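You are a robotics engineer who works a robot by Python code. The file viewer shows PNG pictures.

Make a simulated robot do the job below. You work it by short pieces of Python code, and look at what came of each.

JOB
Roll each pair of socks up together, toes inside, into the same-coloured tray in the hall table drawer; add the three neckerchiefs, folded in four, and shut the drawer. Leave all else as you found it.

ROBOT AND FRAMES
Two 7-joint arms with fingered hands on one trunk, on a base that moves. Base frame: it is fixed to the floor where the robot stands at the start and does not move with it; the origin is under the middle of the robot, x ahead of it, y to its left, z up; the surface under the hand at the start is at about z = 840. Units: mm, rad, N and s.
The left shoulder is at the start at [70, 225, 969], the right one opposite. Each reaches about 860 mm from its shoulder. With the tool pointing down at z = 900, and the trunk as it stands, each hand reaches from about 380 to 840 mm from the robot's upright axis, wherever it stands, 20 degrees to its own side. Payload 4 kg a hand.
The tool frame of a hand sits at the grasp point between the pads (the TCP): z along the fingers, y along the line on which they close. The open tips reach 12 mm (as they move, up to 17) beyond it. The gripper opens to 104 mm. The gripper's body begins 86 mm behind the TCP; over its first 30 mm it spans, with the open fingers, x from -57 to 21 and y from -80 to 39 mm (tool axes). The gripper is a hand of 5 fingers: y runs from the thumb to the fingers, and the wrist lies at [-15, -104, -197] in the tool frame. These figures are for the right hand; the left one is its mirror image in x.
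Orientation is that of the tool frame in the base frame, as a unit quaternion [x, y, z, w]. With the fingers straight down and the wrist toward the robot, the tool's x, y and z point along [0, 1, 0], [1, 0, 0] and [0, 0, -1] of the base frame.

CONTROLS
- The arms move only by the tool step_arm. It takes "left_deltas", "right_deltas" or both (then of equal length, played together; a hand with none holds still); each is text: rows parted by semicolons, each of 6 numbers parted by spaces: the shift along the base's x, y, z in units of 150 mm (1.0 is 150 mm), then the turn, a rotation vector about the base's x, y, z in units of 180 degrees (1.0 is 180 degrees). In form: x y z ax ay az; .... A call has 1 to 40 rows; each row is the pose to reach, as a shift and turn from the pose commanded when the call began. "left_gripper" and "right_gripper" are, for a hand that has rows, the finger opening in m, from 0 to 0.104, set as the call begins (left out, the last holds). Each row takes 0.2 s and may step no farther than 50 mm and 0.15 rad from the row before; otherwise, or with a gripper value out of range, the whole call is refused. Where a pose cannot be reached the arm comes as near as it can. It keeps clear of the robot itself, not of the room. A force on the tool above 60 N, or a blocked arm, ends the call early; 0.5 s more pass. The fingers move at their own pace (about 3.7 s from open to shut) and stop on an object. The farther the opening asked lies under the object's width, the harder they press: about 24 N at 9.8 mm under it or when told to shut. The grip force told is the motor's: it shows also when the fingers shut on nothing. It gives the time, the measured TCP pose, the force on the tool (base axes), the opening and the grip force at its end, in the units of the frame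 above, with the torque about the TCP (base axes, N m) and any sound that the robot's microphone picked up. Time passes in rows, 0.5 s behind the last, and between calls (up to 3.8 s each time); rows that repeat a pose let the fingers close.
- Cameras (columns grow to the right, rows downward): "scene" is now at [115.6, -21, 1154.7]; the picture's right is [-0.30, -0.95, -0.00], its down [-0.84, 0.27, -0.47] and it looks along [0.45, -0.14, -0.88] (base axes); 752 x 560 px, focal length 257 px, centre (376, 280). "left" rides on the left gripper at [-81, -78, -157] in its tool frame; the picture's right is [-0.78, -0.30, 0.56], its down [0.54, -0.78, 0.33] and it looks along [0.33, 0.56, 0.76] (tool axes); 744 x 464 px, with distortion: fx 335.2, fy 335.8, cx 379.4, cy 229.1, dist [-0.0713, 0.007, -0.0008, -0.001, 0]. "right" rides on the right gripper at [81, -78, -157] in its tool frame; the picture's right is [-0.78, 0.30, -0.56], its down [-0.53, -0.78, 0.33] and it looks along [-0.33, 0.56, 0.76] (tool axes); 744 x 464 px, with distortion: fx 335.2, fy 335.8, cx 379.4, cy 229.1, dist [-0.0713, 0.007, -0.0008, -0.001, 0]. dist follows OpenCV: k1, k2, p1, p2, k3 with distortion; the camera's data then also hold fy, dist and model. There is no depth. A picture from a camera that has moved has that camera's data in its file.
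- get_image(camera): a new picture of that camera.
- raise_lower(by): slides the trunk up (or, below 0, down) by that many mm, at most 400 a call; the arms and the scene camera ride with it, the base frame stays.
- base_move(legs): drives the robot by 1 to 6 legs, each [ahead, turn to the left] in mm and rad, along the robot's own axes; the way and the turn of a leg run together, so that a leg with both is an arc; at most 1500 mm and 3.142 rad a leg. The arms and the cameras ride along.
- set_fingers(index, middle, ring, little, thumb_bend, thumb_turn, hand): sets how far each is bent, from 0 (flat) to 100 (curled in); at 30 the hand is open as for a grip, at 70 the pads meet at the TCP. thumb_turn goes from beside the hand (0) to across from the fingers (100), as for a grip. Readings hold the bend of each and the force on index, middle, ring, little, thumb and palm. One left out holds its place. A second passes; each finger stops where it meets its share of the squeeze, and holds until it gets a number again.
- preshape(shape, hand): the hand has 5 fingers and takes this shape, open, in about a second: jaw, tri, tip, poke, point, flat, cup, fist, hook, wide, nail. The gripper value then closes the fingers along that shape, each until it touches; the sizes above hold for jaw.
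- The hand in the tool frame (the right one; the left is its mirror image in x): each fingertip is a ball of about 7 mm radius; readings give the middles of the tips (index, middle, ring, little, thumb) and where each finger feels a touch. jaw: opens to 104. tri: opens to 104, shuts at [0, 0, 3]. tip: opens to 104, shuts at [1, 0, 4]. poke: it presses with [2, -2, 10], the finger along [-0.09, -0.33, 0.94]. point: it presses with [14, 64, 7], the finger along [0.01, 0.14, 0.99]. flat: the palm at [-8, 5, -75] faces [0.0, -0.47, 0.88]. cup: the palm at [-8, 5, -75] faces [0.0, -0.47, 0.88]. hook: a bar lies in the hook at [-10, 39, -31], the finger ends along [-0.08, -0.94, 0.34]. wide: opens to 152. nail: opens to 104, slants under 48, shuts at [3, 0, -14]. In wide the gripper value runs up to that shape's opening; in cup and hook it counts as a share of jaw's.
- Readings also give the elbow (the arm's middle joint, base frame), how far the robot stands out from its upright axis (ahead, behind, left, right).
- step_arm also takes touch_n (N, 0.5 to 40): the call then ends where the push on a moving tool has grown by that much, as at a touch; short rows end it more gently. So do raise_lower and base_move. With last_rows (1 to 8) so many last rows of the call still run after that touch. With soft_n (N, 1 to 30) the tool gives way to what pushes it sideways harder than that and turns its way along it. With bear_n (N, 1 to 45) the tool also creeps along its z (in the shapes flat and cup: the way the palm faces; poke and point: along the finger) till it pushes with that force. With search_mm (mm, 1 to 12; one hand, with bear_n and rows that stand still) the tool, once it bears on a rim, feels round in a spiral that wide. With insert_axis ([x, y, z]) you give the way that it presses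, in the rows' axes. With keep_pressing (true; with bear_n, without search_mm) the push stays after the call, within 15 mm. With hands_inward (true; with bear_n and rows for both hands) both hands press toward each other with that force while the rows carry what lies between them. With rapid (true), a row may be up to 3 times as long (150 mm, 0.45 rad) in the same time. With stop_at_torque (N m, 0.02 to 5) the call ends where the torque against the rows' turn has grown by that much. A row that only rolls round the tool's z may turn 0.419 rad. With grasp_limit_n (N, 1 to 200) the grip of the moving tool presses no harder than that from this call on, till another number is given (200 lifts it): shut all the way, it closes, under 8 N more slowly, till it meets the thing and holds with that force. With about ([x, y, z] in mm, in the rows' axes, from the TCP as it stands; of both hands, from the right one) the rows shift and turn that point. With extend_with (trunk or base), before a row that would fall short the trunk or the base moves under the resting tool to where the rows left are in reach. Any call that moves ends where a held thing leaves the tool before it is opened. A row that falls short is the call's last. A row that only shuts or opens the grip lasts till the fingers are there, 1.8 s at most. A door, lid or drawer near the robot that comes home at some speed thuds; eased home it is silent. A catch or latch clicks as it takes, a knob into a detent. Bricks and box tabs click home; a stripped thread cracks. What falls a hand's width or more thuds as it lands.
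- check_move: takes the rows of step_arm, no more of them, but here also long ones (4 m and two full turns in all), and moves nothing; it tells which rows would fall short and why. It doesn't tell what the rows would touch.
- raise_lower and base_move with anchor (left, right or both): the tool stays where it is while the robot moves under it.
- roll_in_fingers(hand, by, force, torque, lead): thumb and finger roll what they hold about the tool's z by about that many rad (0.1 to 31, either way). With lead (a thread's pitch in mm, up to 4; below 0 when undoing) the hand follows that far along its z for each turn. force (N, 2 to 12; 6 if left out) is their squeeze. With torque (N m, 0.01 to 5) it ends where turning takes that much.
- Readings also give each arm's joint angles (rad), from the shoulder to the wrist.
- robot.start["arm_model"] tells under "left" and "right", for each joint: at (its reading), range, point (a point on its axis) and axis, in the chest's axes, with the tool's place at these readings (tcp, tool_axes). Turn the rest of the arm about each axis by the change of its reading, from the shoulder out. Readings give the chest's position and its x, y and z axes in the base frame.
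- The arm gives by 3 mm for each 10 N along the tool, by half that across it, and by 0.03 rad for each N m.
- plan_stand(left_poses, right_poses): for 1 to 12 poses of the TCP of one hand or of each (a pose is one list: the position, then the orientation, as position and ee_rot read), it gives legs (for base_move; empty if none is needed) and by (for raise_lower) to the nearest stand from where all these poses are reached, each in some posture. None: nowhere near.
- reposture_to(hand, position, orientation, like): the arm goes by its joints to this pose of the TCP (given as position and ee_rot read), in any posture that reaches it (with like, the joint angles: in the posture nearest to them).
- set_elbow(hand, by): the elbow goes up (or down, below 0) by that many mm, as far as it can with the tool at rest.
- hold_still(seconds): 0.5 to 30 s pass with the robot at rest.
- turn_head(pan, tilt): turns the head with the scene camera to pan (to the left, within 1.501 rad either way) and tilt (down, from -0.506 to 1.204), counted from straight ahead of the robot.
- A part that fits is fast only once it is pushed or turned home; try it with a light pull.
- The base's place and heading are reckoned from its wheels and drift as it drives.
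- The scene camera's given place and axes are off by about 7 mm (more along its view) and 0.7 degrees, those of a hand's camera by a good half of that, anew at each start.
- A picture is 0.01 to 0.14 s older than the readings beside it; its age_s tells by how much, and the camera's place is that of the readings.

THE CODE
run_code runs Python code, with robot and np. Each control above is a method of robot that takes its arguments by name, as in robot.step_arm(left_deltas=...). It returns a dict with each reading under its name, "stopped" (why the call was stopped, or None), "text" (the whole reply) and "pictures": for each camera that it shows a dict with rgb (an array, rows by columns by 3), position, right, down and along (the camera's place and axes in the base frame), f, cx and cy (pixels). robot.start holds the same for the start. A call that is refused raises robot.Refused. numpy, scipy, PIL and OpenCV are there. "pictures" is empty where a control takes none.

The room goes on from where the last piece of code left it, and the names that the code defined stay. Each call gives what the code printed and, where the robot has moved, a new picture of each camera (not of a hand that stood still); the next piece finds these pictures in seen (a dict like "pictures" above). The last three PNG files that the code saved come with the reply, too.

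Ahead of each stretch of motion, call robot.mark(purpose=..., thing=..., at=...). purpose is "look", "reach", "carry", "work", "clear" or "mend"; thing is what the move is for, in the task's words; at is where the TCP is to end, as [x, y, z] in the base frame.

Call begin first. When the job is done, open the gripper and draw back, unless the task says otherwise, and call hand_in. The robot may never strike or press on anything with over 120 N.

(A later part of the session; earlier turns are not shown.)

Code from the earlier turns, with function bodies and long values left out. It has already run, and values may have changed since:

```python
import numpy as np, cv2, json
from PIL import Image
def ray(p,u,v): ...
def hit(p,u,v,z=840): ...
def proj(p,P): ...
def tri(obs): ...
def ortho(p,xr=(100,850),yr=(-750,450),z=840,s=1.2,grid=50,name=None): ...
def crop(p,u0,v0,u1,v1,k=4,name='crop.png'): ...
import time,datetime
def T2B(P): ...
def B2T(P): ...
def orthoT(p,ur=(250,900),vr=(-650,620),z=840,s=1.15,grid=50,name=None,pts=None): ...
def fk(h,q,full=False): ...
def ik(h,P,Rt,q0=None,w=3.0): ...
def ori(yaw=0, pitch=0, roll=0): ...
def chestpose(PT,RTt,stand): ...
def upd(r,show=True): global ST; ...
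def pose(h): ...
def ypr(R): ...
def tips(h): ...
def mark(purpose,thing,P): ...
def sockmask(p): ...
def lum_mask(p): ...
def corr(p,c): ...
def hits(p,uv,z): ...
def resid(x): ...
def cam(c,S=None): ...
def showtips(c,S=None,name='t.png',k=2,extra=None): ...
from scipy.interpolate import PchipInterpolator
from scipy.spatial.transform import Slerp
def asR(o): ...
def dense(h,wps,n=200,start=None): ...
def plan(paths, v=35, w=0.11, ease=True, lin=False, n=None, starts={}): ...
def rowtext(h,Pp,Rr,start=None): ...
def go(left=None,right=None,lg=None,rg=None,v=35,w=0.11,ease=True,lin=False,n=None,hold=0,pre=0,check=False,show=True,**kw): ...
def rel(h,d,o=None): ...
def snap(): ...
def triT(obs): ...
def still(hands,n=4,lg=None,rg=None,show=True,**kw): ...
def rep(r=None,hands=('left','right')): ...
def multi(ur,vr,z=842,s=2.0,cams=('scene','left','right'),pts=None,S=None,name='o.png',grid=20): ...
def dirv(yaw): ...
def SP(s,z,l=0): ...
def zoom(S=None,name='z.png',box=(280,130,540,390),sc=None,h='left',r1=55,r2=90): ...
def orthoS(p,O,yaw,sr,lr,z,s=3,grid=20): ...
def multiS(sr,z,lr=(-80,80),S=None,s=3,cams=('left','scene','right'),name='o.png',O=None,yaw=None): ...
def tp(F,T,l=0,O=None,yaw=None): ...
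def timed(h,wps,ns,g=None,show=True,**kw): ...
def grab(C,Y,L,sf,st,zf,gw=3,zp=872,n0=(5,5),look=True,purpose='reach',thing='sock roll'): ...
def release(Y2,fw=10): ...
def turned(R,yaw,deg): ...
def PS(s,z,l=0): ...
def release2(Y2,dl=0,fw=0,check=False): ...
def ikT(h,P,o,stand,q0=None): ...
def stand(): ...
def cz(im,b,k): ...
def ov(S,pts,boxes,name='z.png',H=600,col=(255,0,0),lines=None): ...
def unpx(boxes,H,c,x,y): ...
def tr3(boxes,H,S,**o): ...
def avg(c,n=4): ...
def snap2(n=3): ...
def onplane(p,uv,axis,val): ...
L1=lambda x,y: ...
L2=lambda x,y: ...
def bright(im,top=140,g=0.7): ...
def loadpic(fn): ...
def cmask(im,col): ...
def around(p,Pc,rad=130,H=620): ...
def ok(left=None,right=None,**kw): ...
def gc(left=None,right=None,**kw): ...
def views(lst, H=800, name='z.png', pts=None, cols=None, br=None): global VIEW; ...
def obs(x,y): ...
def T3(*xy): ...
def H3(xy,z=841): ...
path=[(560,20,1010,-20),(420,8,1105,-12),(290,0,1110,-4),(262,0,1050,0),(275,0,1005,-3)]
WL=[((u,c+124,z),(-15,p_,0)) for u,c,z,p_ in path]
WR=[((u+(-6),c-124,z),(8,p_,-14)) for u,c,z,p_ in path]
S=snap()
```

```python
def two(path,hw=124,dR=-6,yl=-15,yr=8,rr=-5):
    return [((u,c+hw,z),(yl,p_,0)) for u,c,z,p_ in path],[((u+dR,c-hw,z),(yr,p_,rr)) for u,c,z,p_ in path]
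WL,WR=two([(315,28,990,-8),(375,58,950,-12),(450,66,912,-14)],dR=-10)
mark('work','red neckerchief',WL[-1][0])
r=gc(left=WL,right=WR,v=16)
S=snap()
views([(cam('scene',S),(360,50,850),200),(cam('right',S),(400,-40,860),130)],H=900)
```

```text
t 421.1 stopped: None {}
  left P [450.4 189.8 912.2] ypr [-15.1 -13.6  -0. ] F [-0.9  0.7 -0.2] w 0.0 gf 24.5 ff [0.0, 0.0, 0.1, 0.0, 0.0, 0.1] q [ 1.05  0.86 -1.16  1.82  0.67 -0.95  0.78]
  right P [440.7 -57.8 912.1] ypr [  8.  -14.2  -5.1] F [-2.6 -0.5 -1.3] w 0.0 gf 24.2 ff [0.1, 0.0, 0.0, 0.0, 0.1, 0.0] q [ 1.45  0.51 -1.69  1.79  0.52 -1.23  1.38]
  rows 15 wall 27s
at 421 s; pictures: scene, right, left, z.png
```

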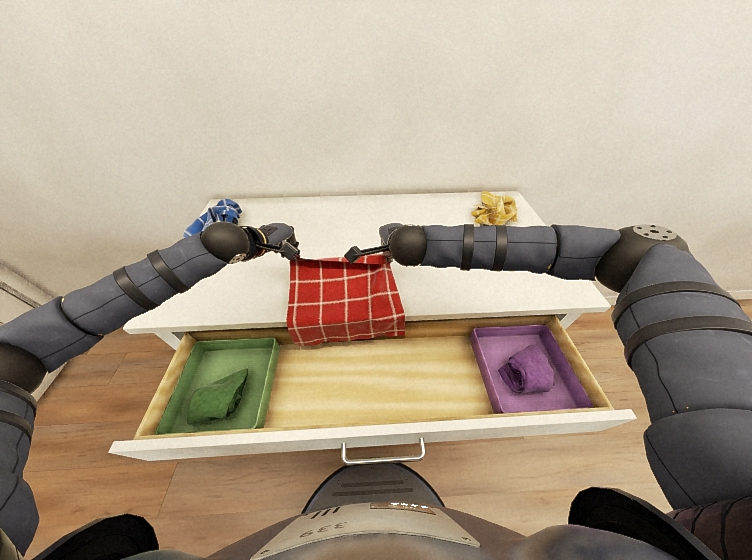

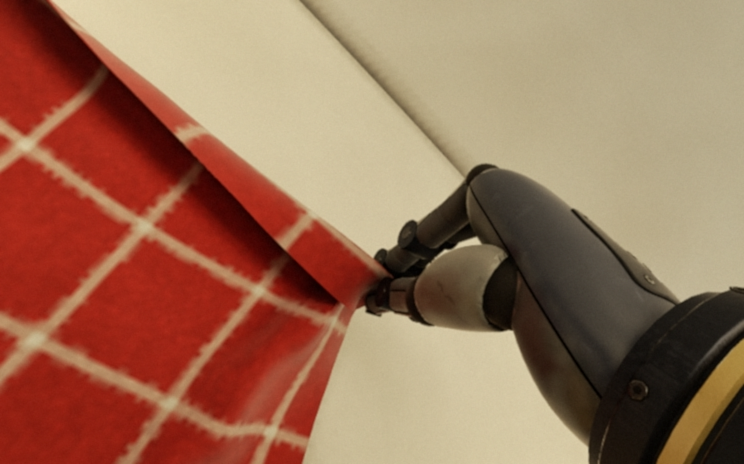

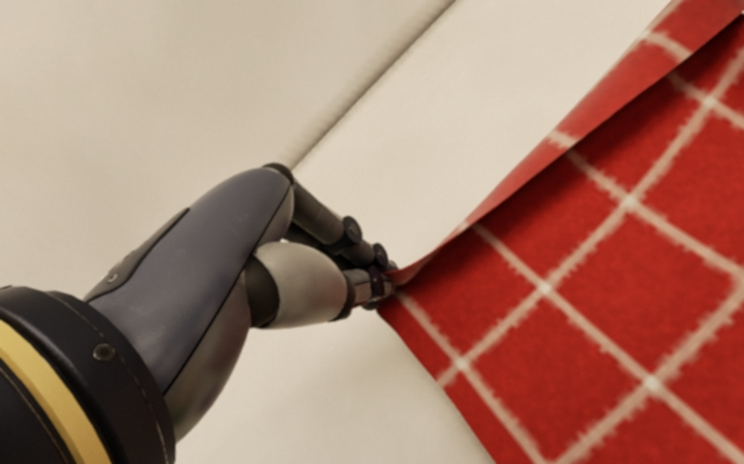

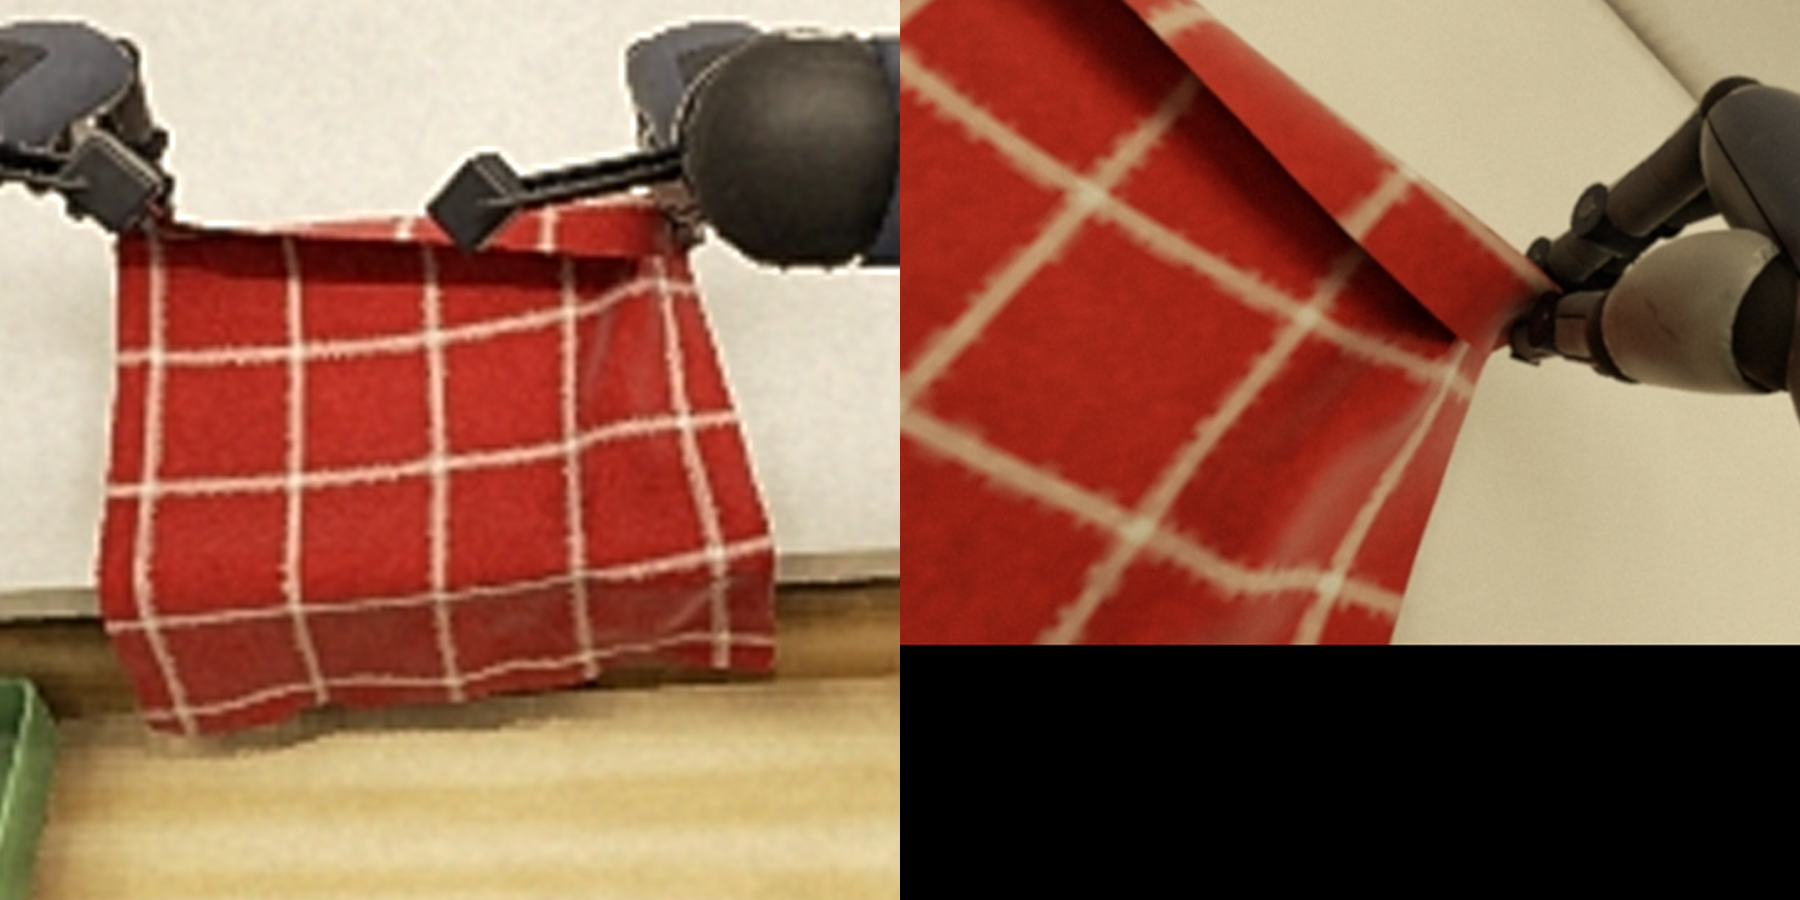

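```python
WL,WR=two([(520,64,900,-16),(588,62,895,-18)],dR=-18)
mark('work','red neckerchief',WL[-1][0])
r=gc(left=WL,right=WR,v=18)
S=snap2()
Image.fromarray(orthoT(cam('scene',S),(290,680),(-160,260),z=841,s=2.6,grid=20)).save('o.png')
views([(cam('left',S),pose('left')[0],60),(cam('right',S),pose('right')[0],60)],H=700)
```

```text
t 423.8 stopped: None {}
  left P [587.6 186.5 895.4] ypr [-15.1 -18.   -0.3] F [-1.2  0.7 -0.7] w 0.0 gf 24.2 ff [0.0, 0.0, 0.0, 0.1, 0.1, 0.1] q [ 1.16  0.57 -1.2   1.19  0.81 -0.67  0.48]
  right P [569.7 -62.  895.3] ypr [  8.  -18.1  -5. ] F [-2.5 -0.8 -1.7] w 0.0 gf 23.7 ff [0.0, 0.0, 0.0, 0.1, 0.0, 0.0] q [ 1.42  0.34 -1.7   1.24  0.55 -0.87  1.22]
  rows 10 wall 17s
at 424 s; pictures: scene, right, left, o.png, z.png
```

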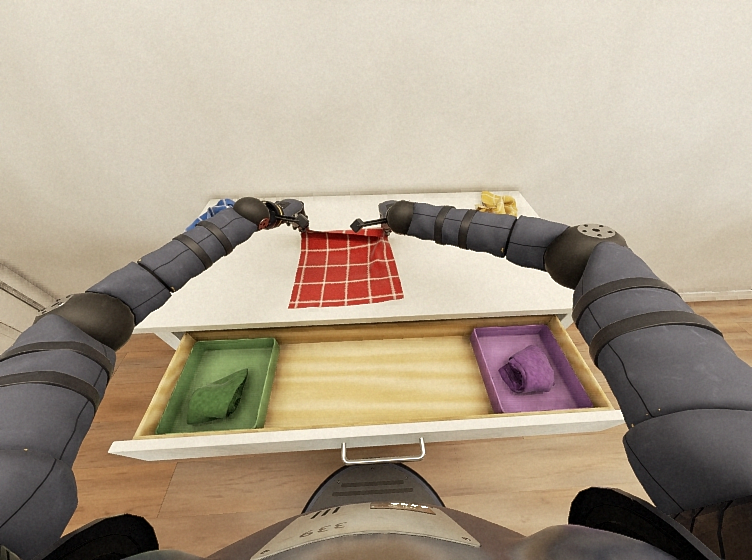

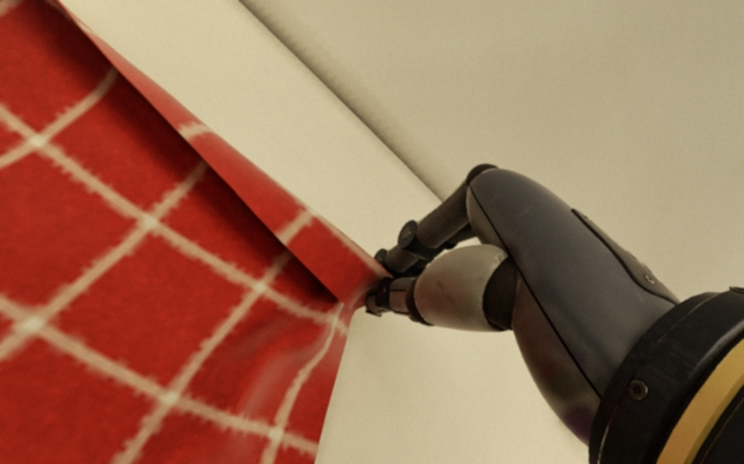

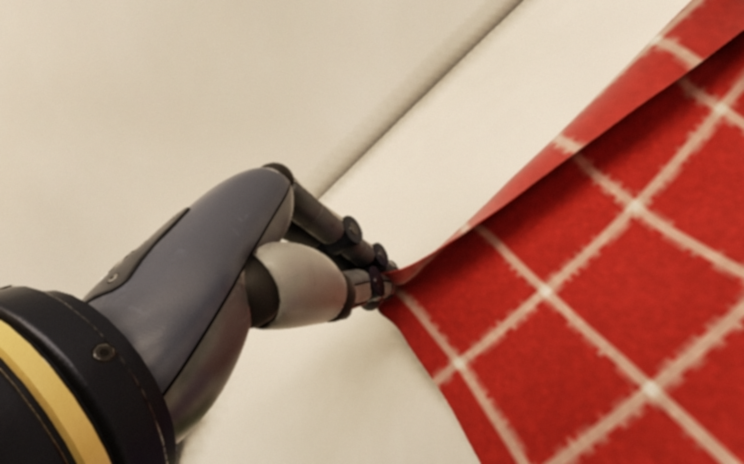

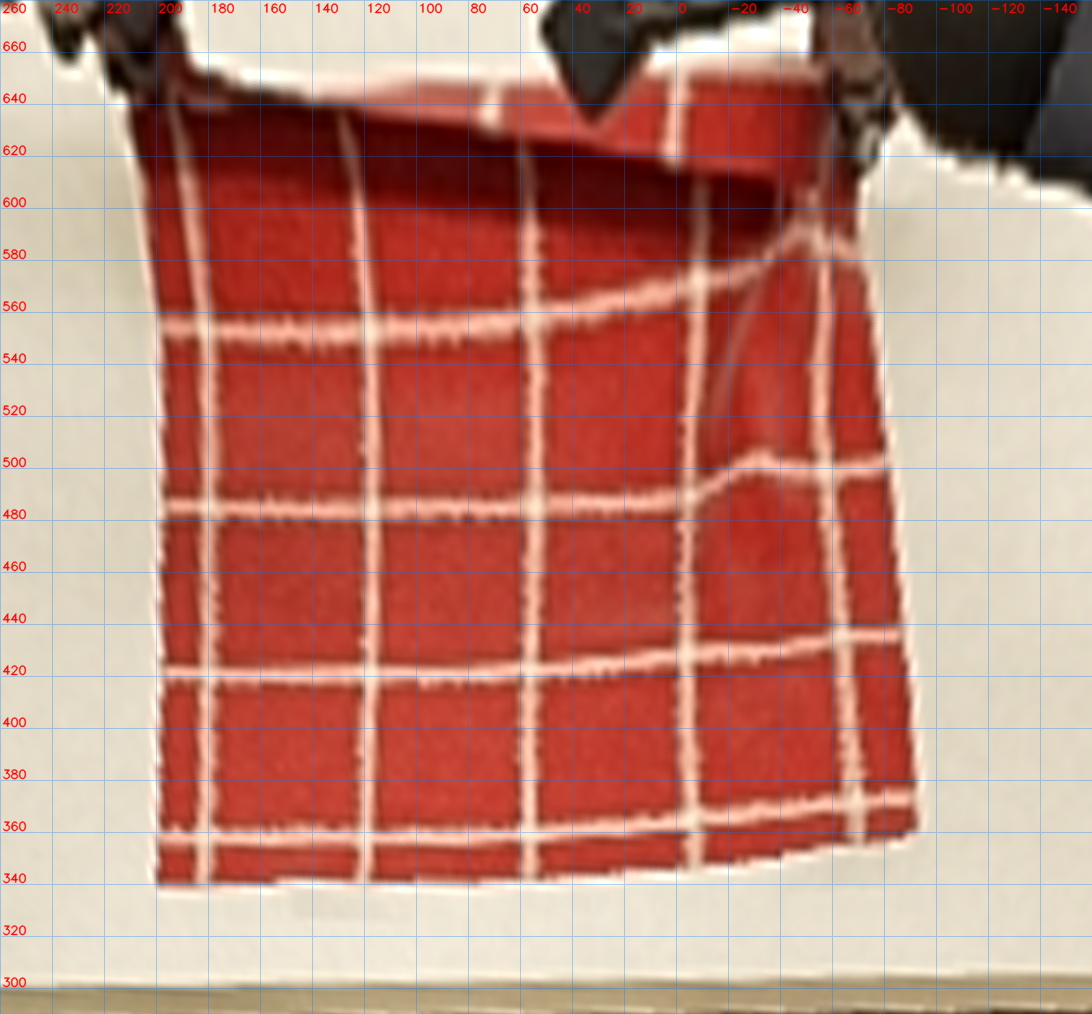

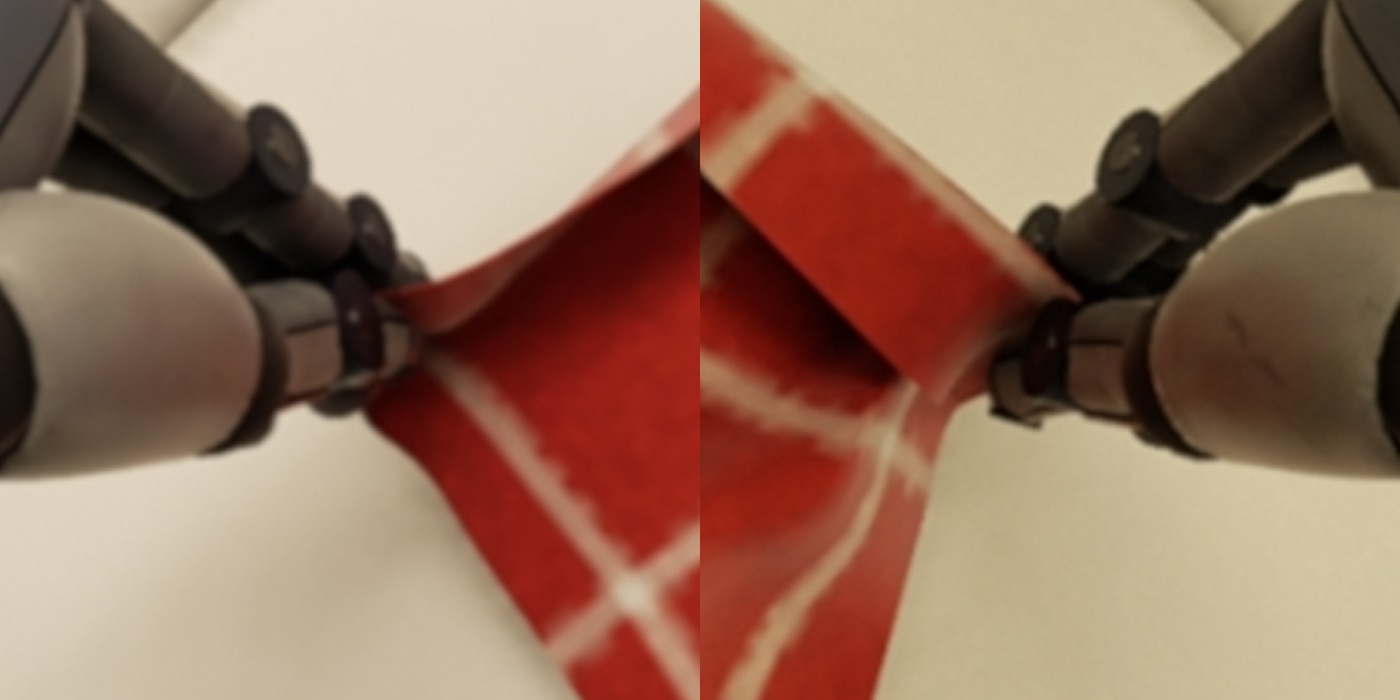

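```python
ang=[48,72,95,120,143,162]
pit=[-18,-20,-22,-24,-24,-22]
WL=[((483+123*np.cos(np.radians(a)),186-6*i/5,845+120*np.sin(np.radians(a))),(-15,p_,0)) for i,(a,p_) in enumerate(zip(ang,pit))]+[((358,179,861),(-15,-20,0))]
WR=[((499+95*np.cos(np.radians(a)),-62-5*i/5,845+94*np.sin(np.radians(a))),(8,p_,-5)) for i,(a,p_) in enumerate(zip(ang,pit))]+[((399,-67,861),(8,-20,-3))]
mark('work','red neckerchief',WL[-1][0])
r=gc(left=WL,right=WR,v=18)
S=snap2()
Image.fromarray(orthoT(cam('scene',S),(290,560),(-160,260),z=843,s=2.6,grid=20)).save('o.png')
views([(cam('left',S),pose('left')[0],80),(cam('right',S),pose('right')[0],80)],H=800)
```

```text
t 428.3 stopped: None {}
  left P [358.4 178.6 860.6] ypr [-14.8 -20.2   0.3] F [-0.5  0.7  1.9] w 0.0 gf 24.2 ff [0.0, 0.1, 0.1, 0.1, 0.0, 0.1] q [ 0.73  0.99 -1.14  2.14  0.2  -0.93  1.1 ]
  right P [399.  -66.8 860.7] ypr [  7.7 -19.6  -3. ] F [-3.2 -1.2 -1.6] w 0.0 gf 23.7 ff [0.1, 0.0, 0.0, 0.0, 0.0, 0.0] q [ 1.3   0.59 -1.75  1.94  0.2  -1.24  1.57]
  rows 19 wall 28s
at 428 s; pictures: scene, right, left, o.png, z.png
```

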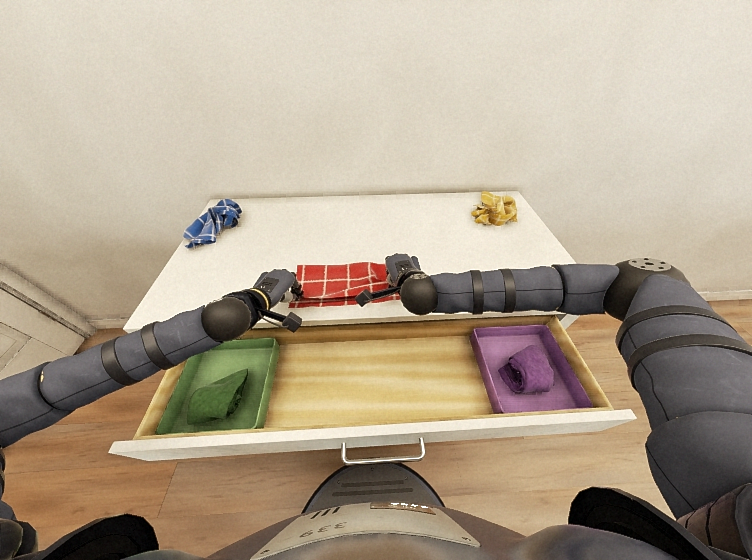

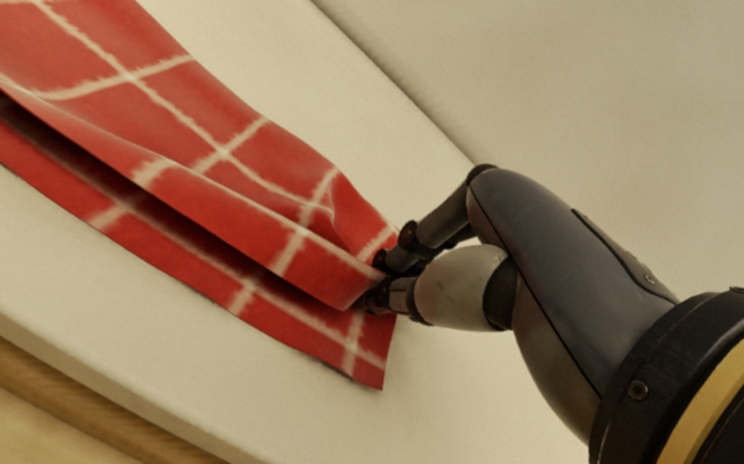

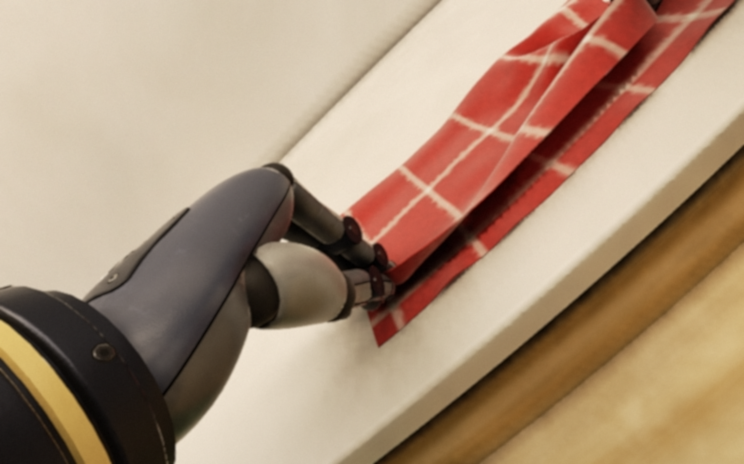

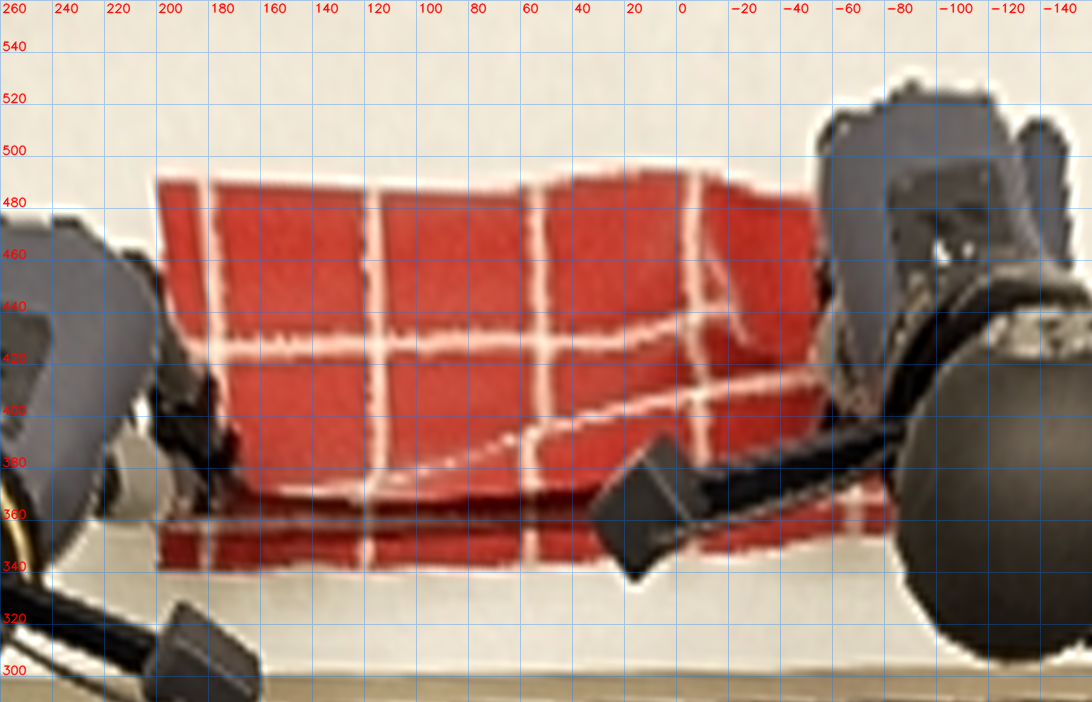

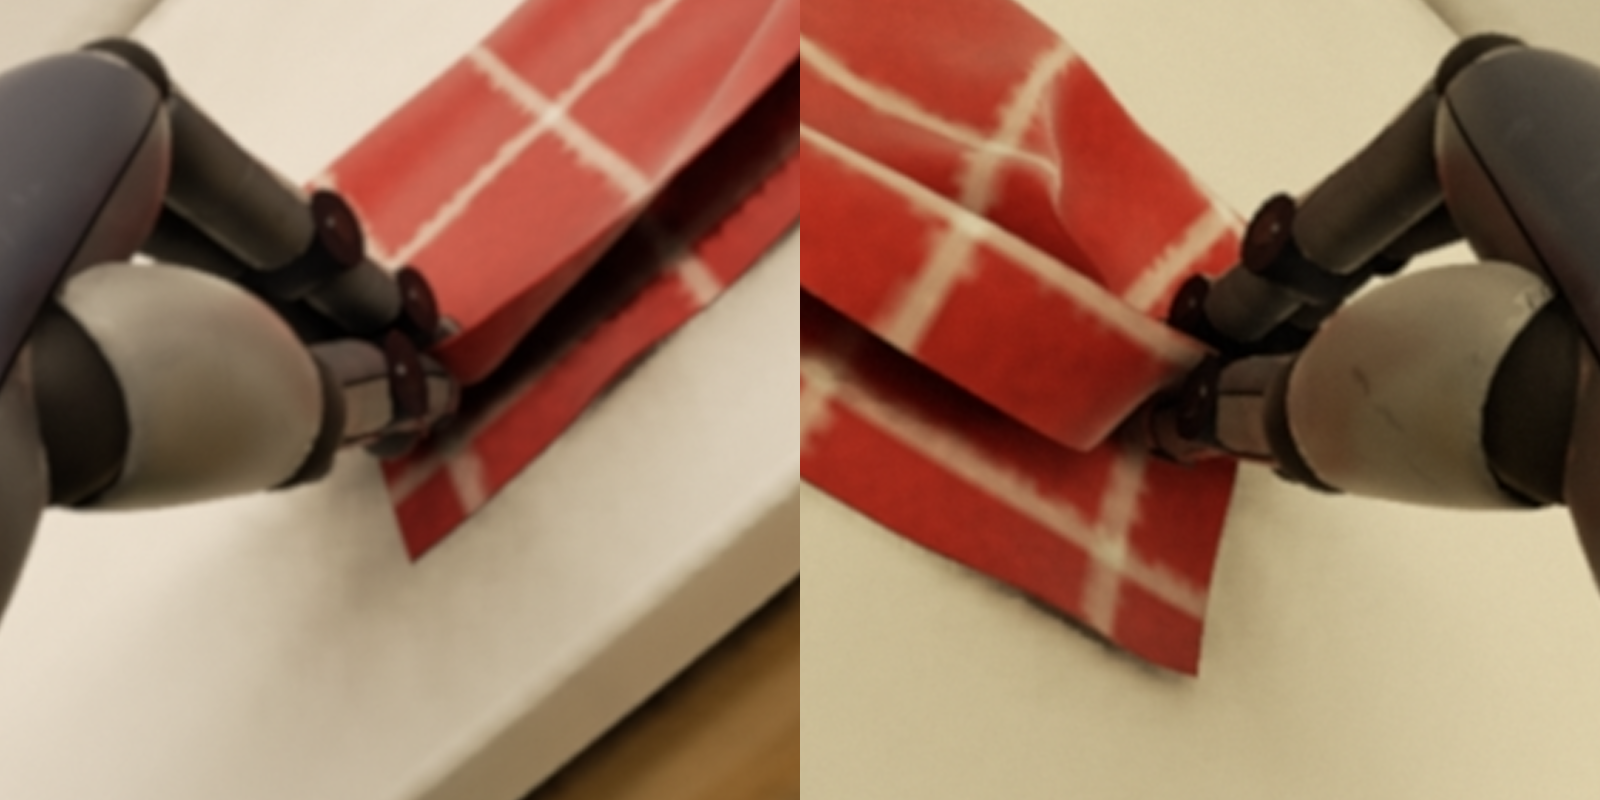

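```python
WL=[((352,180,863),(-15,-17,0)),((338,186,880),(-18,-15,0)),((340,215,925),(-35,-12,0))]
WR=[((396,-68,864),(8,-15,-2)),((388,-74,885),(10,-14,0)),((385,-120,935),(25,-15,0))]
mark('clear','red neckerchief',WL[-1][0])
def timed2(L,R,ns,lg=None,rg=None,**kw):
    args={};t=np.r_[0,np.cumsum(ns)];tt=np.arange(1,t[-1]+1)
    for h,w in (('left',L),('right',R)):
        if w is None: continue
        P,Rr=dense(h,w);args[h+'_deltas']=rowtext(h,PchipInterpolator(t,P)(tt),Slerp(t,Rr)(tt))
    c=robot.check_move(**args)
    if not c['text'].startswith('every row'): print(c['text']);raise RuntimeError('reach')
    if lg is not None: args['left_gripper']=lg/1000
    if rg is not None: args['right_gripper']=rg/1000
    t0=time.time();r=upd(robot.step_arm(**args,**kw),False);rep(r,[h for h,w in (('left',L),('right',R)) if w is not None]);print('  wall %.0fs'%(time.time()-t0));return r
r=timed2(WL,WR,[5,3,4],lg=30,rg=30)
S=snap2()
multi((300,540),(-130,240),z=843,s=1.75,S=S)
Image.fromarray(orthoT(cam('scene',S),(290,560),(-160,260),z=843,s=2.6,grid=20)).save('o1.png')
```

```text
t 431.3 stopped: None {}
  left P [339.8 215.2 924.8] ypr [-35.1 -12.    0.1] F [-1.9  0.2  0.2] w 29.6 gf 0.1 ff [0.1, 0.0, 0.1, 0.0, 0.0, 0.1] q [ 1.05  1.22 -1.21  2.11  1.08 -0.73  0.38]
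  right P [ 384.8 -120.2  935.1] ypr [ 25.2 -15.2  -0. ] F [-1.5 -1.6 -2.2] w 29.2 gf 0.2 ff [0.0, 0.0, 0.1, 0.1, 0.0, 0.0] q [ 1.55  0.91 -1.77  2.06  0.65 -0.8   1.12]
  wall 13s
at 431 s; pictures: scene, right, left, o.png, o1.png
```

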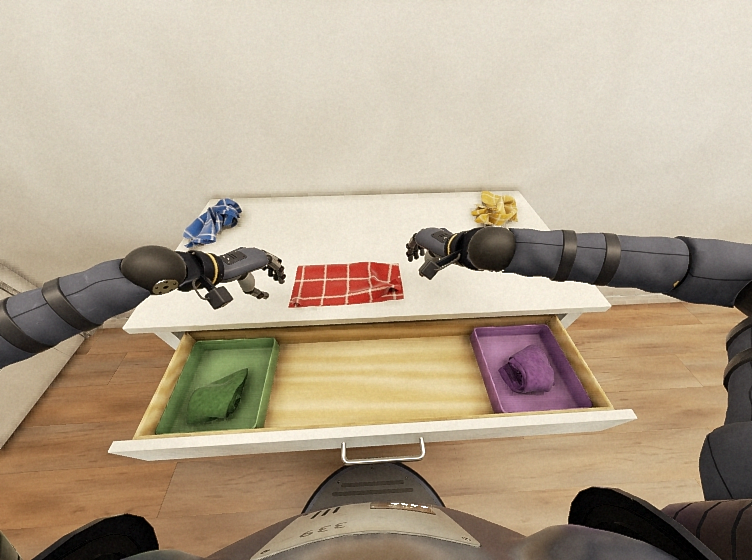

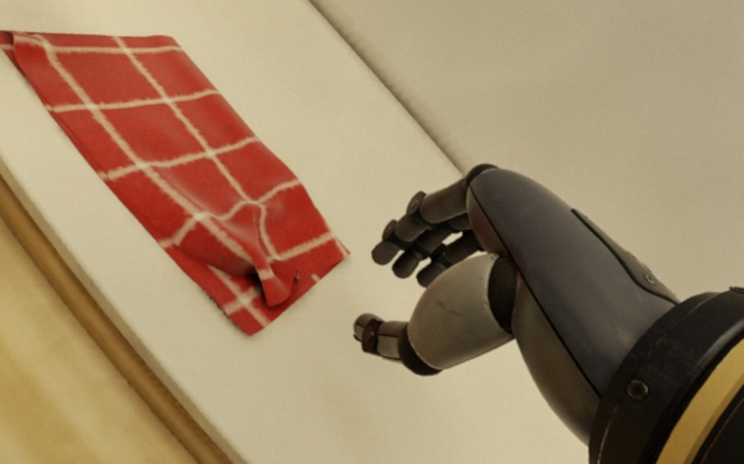

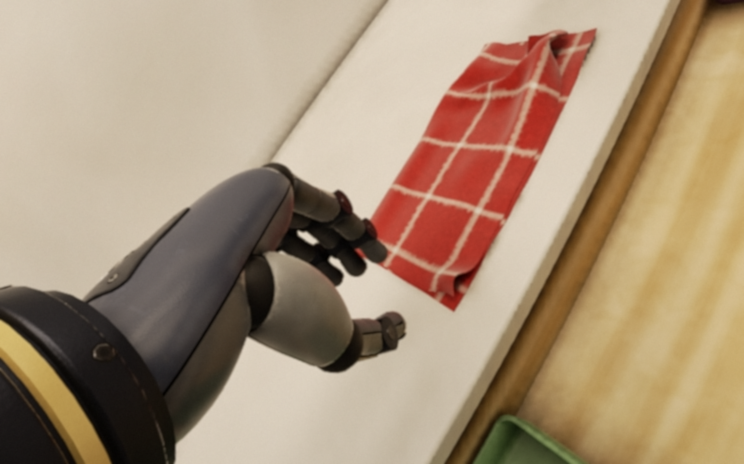

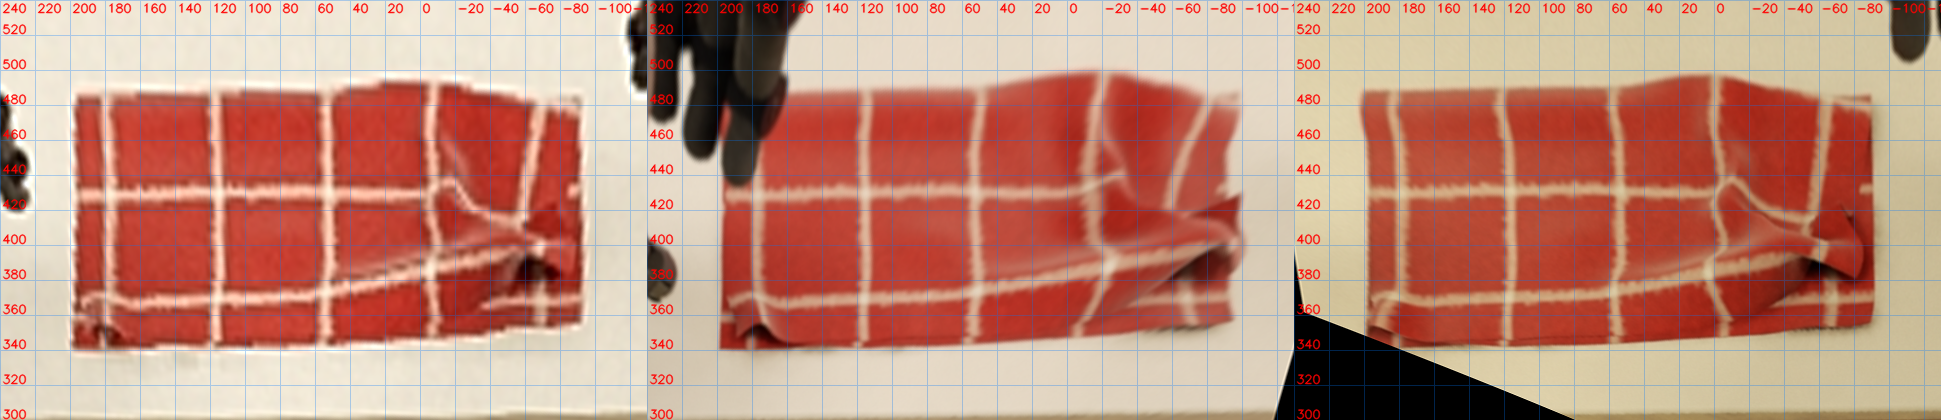

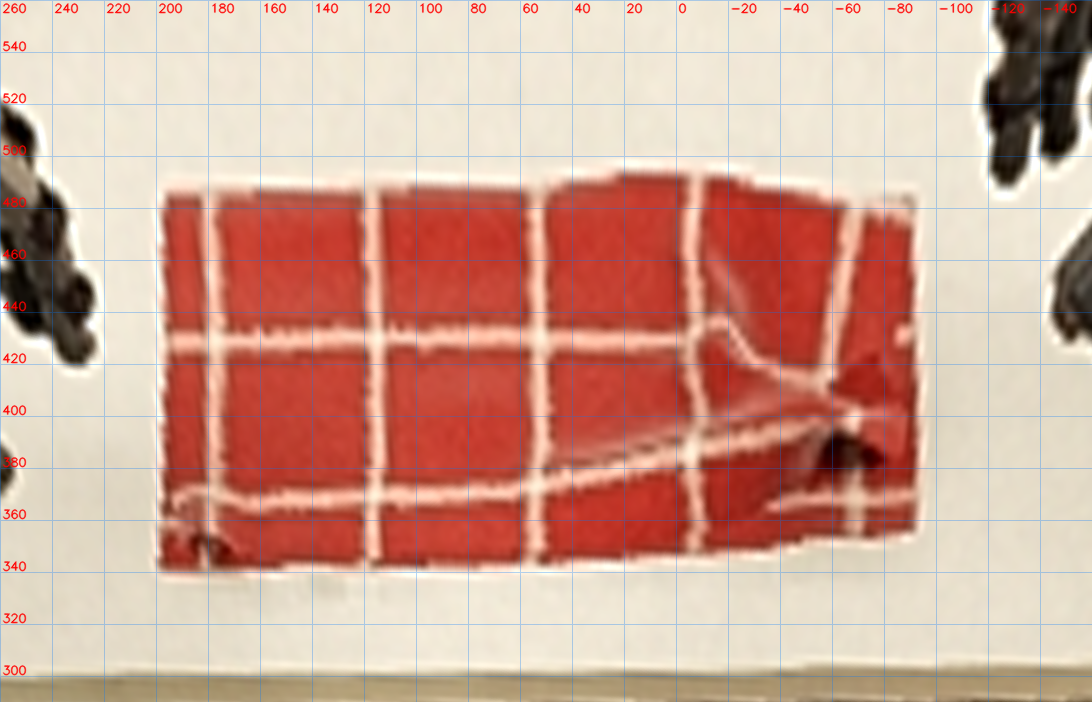

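```python
views([(cam('right',S),(410,-50,848),75),(cam('left',S),(410,-50,848),75),(cam('scene',S),(410,-50,848),75),(cam('left',S),(390,180,848),70),(cam('right',S),(400,180,848),70),(cam('scene',S),(400,180,848),70)],H=640,cols=3)
```

```text
at 431 s; pictures: z.png
```

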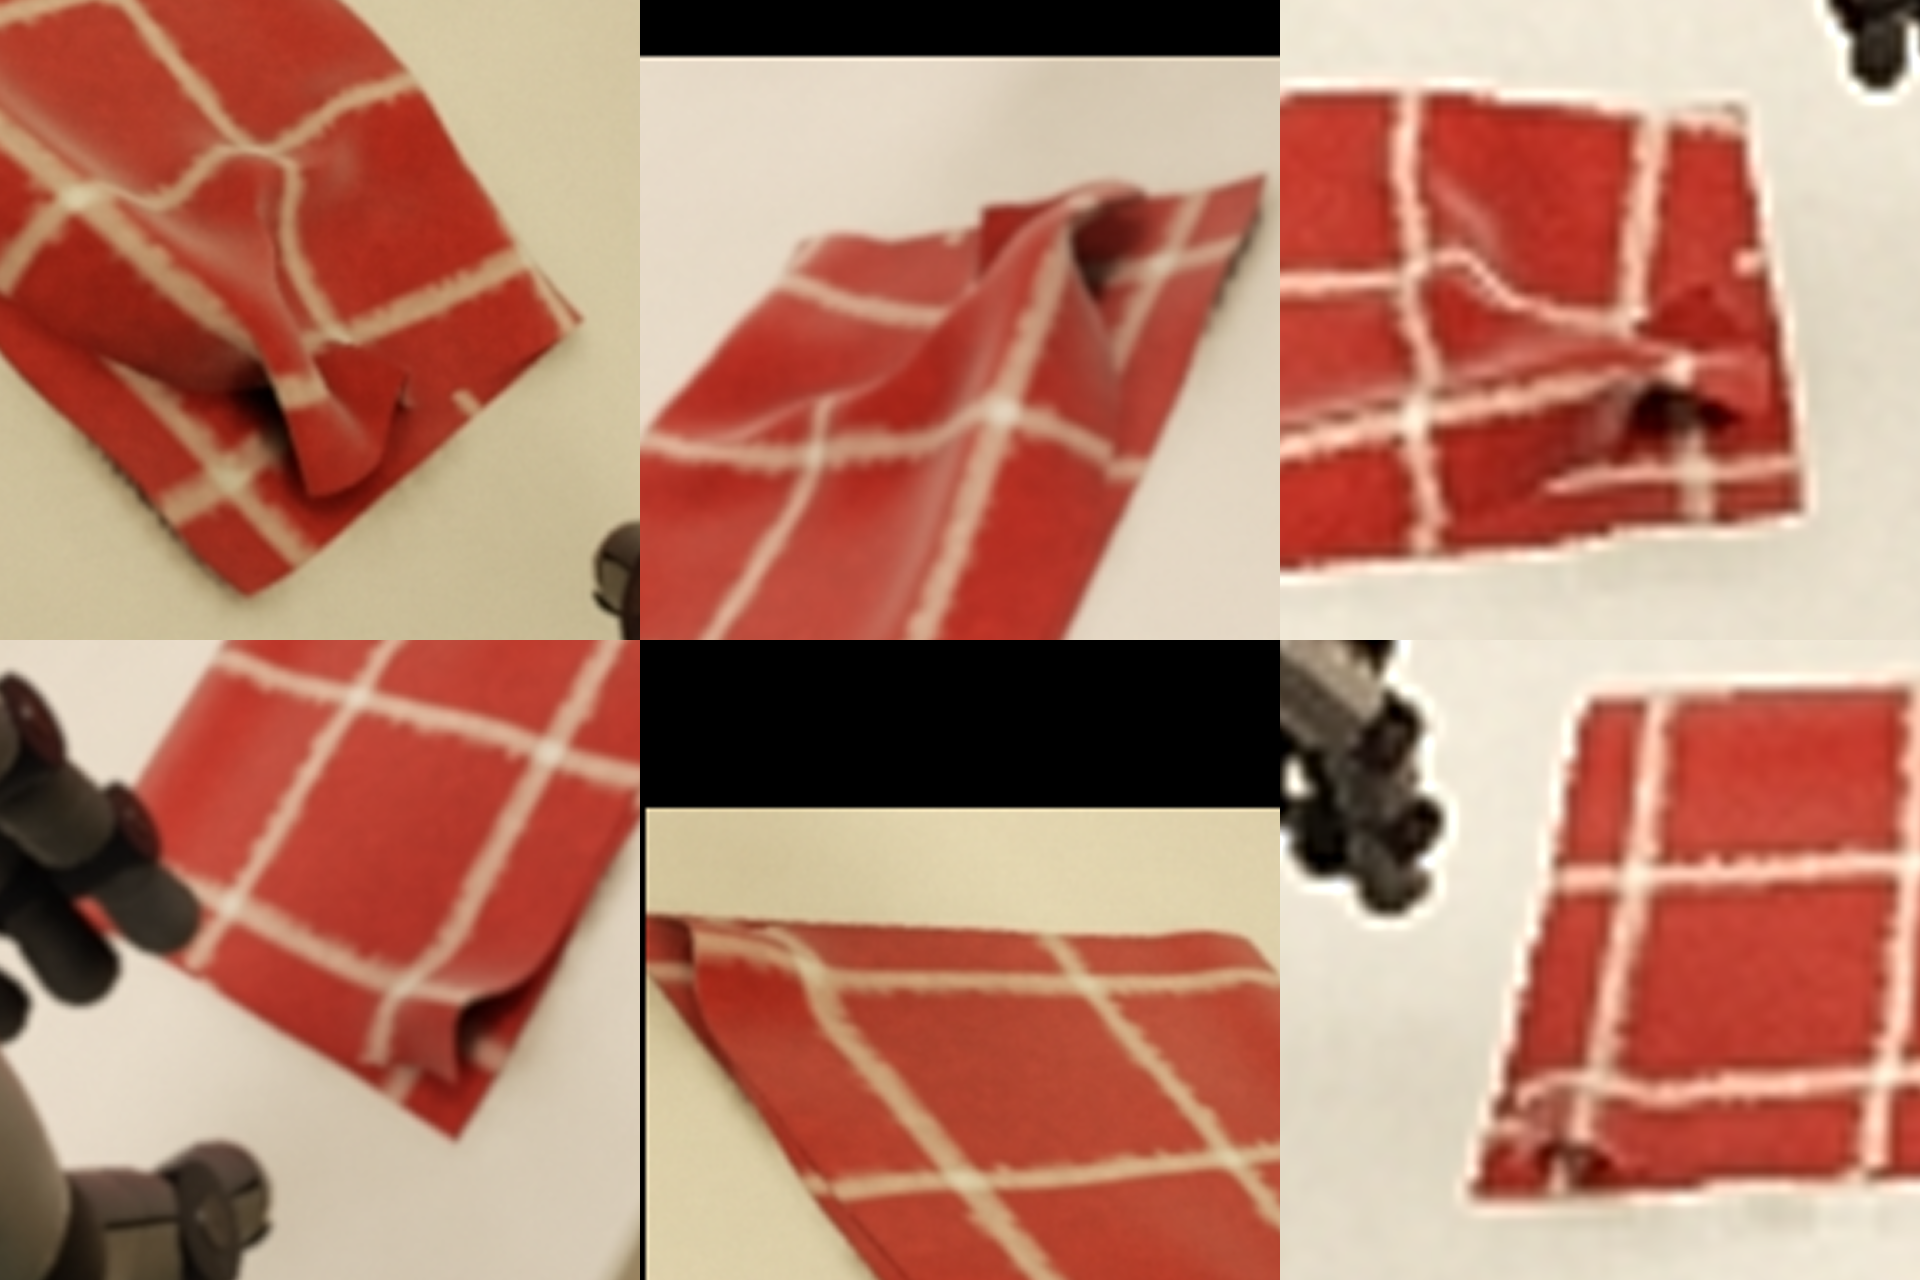

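```python
for k,v in {'top tip':((311,495),(1735,425)),'c5 at hem':((287,405),(1075,220),(1678,385)),'ridge':((318,385),(1085,200),(1680,362)),'side':((378,460),(1140,190),(1762,385)),'pleat':((403,375),(982,208),(1710,288)),'bot corner':((250,597),(1265,176),(1803,510)),'crease end':((580,318),(805,238),(1742,102)),'r2c5':((335,335),(1632,322))}.items(): print(k,T3(*v))
WL=[((420,120,930),(-70,-10)),((470,-60,880),(-90,0)),((470,-60,853),(-90,0)),((470,55,965),(-90,-10)),((470,177,865),(-90,-25))]
WR=[((380,-90,900),(70,-10)),((370,-60,880),(90,0)),((370,-60,853),(90,0)),((365,55,965),(90,10)),((360,177,865),(90,25))]
print(ok(left=WL,right=WR,v=48,w=0.14,ease=False))
```

```text
top tip (array([386.6, -80.4, 835.7]), array([0.3, 0.3]))
c5 at hem (array([381.7, -64.4, 859.4]), array([0.9, 2. , 1.4]))
ridge (array([382.4, -65.4, 865.3]), array([2.6, 2.2, 0.4]))
side (array([385.1, -85.1, 853.6]), array([6.8, 6.1, 0.7]))
pleat (array([409.7, -74. , 859.7]), array([1. , 1.6, 1.4]))
bot corner (array([354.8, -90.6, 845.5]), array([0.9, 0.2, 1. ]))
crease end (array([477.8, -89.5, 849.7]), array([0.8, 0.5, 1.1]))
r2c5 (array([403.8, -56.5, 855.4]), array([0.8, 0.8]))
True
at 431 s; pictures: scene
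```

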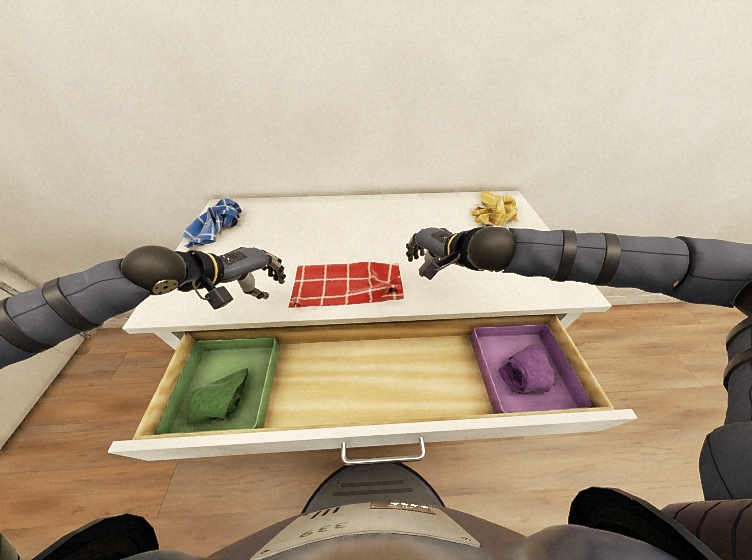

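```python
def bythumb(T,o,g):
    R=asR(o);return (np.array(T,float)-R@np.array([0,-(g+15)/2,3.4]),o)
def byfinger(F,o,g,x=0):
    R=asR(o);return (np.array(F,float)-R@np.array([x,(g+15)/2,4]),o)
oR=(85,-18,0)
WR=[((385,-85,915),(58,-16,0)),bythumb((384,-76,878),oR,30)]
WL=[((430,130,935),(-62,-10,0)),((482,20,925),(-85,-8,0))]
mark('work','red neckerchief',bythumb((364,-79,853),oR,30)[0])
r=gc(left=WL,right=WR,v=30)
print(tips('right').round(1))
S=snap()
views([(cam('right',S),(400,-65,850),75),(cam('left',S),(400,-65,850),75)],H=800,pts=[(384,-72,857),(384,-72,845)])
```

```text
t 434.2 stopped: None {}
  left P [482.5  19.8 924.6] ypr [-85.1  -8.   -0.3] F [-0.2  1.3  2. ] w 29.6 gf 0.2 ff [0.0, 0.0, 0.1, 0.0, 0.0, 0.0] q [ 1.31  0.26 -1.17  0.86  1.83 -1.21 -1.05]
  right P [385.9 -56.5 888.2] ypr [ 85.2 -18.1   0.1] F [-0.8 -0.5 -1.4] w 29.2 gf 0.1 ff [0.0, 0.0, 0.0, 0.1, 0.1, 0.0] q [ 1.32  0.69 -1.57  1.44  2.27 -0.79 -1.16]
  rows 12 wall 3s
[[381.4 -33.5 891.8]
 [398.6 -35.8 890.9]
 [414.3 -37.3 894.6]
 [430.4 -40.1 907.4]
 [384.2 -76.9 878.2]]
at 434 s; pictures: scene, right, left, z.png
```

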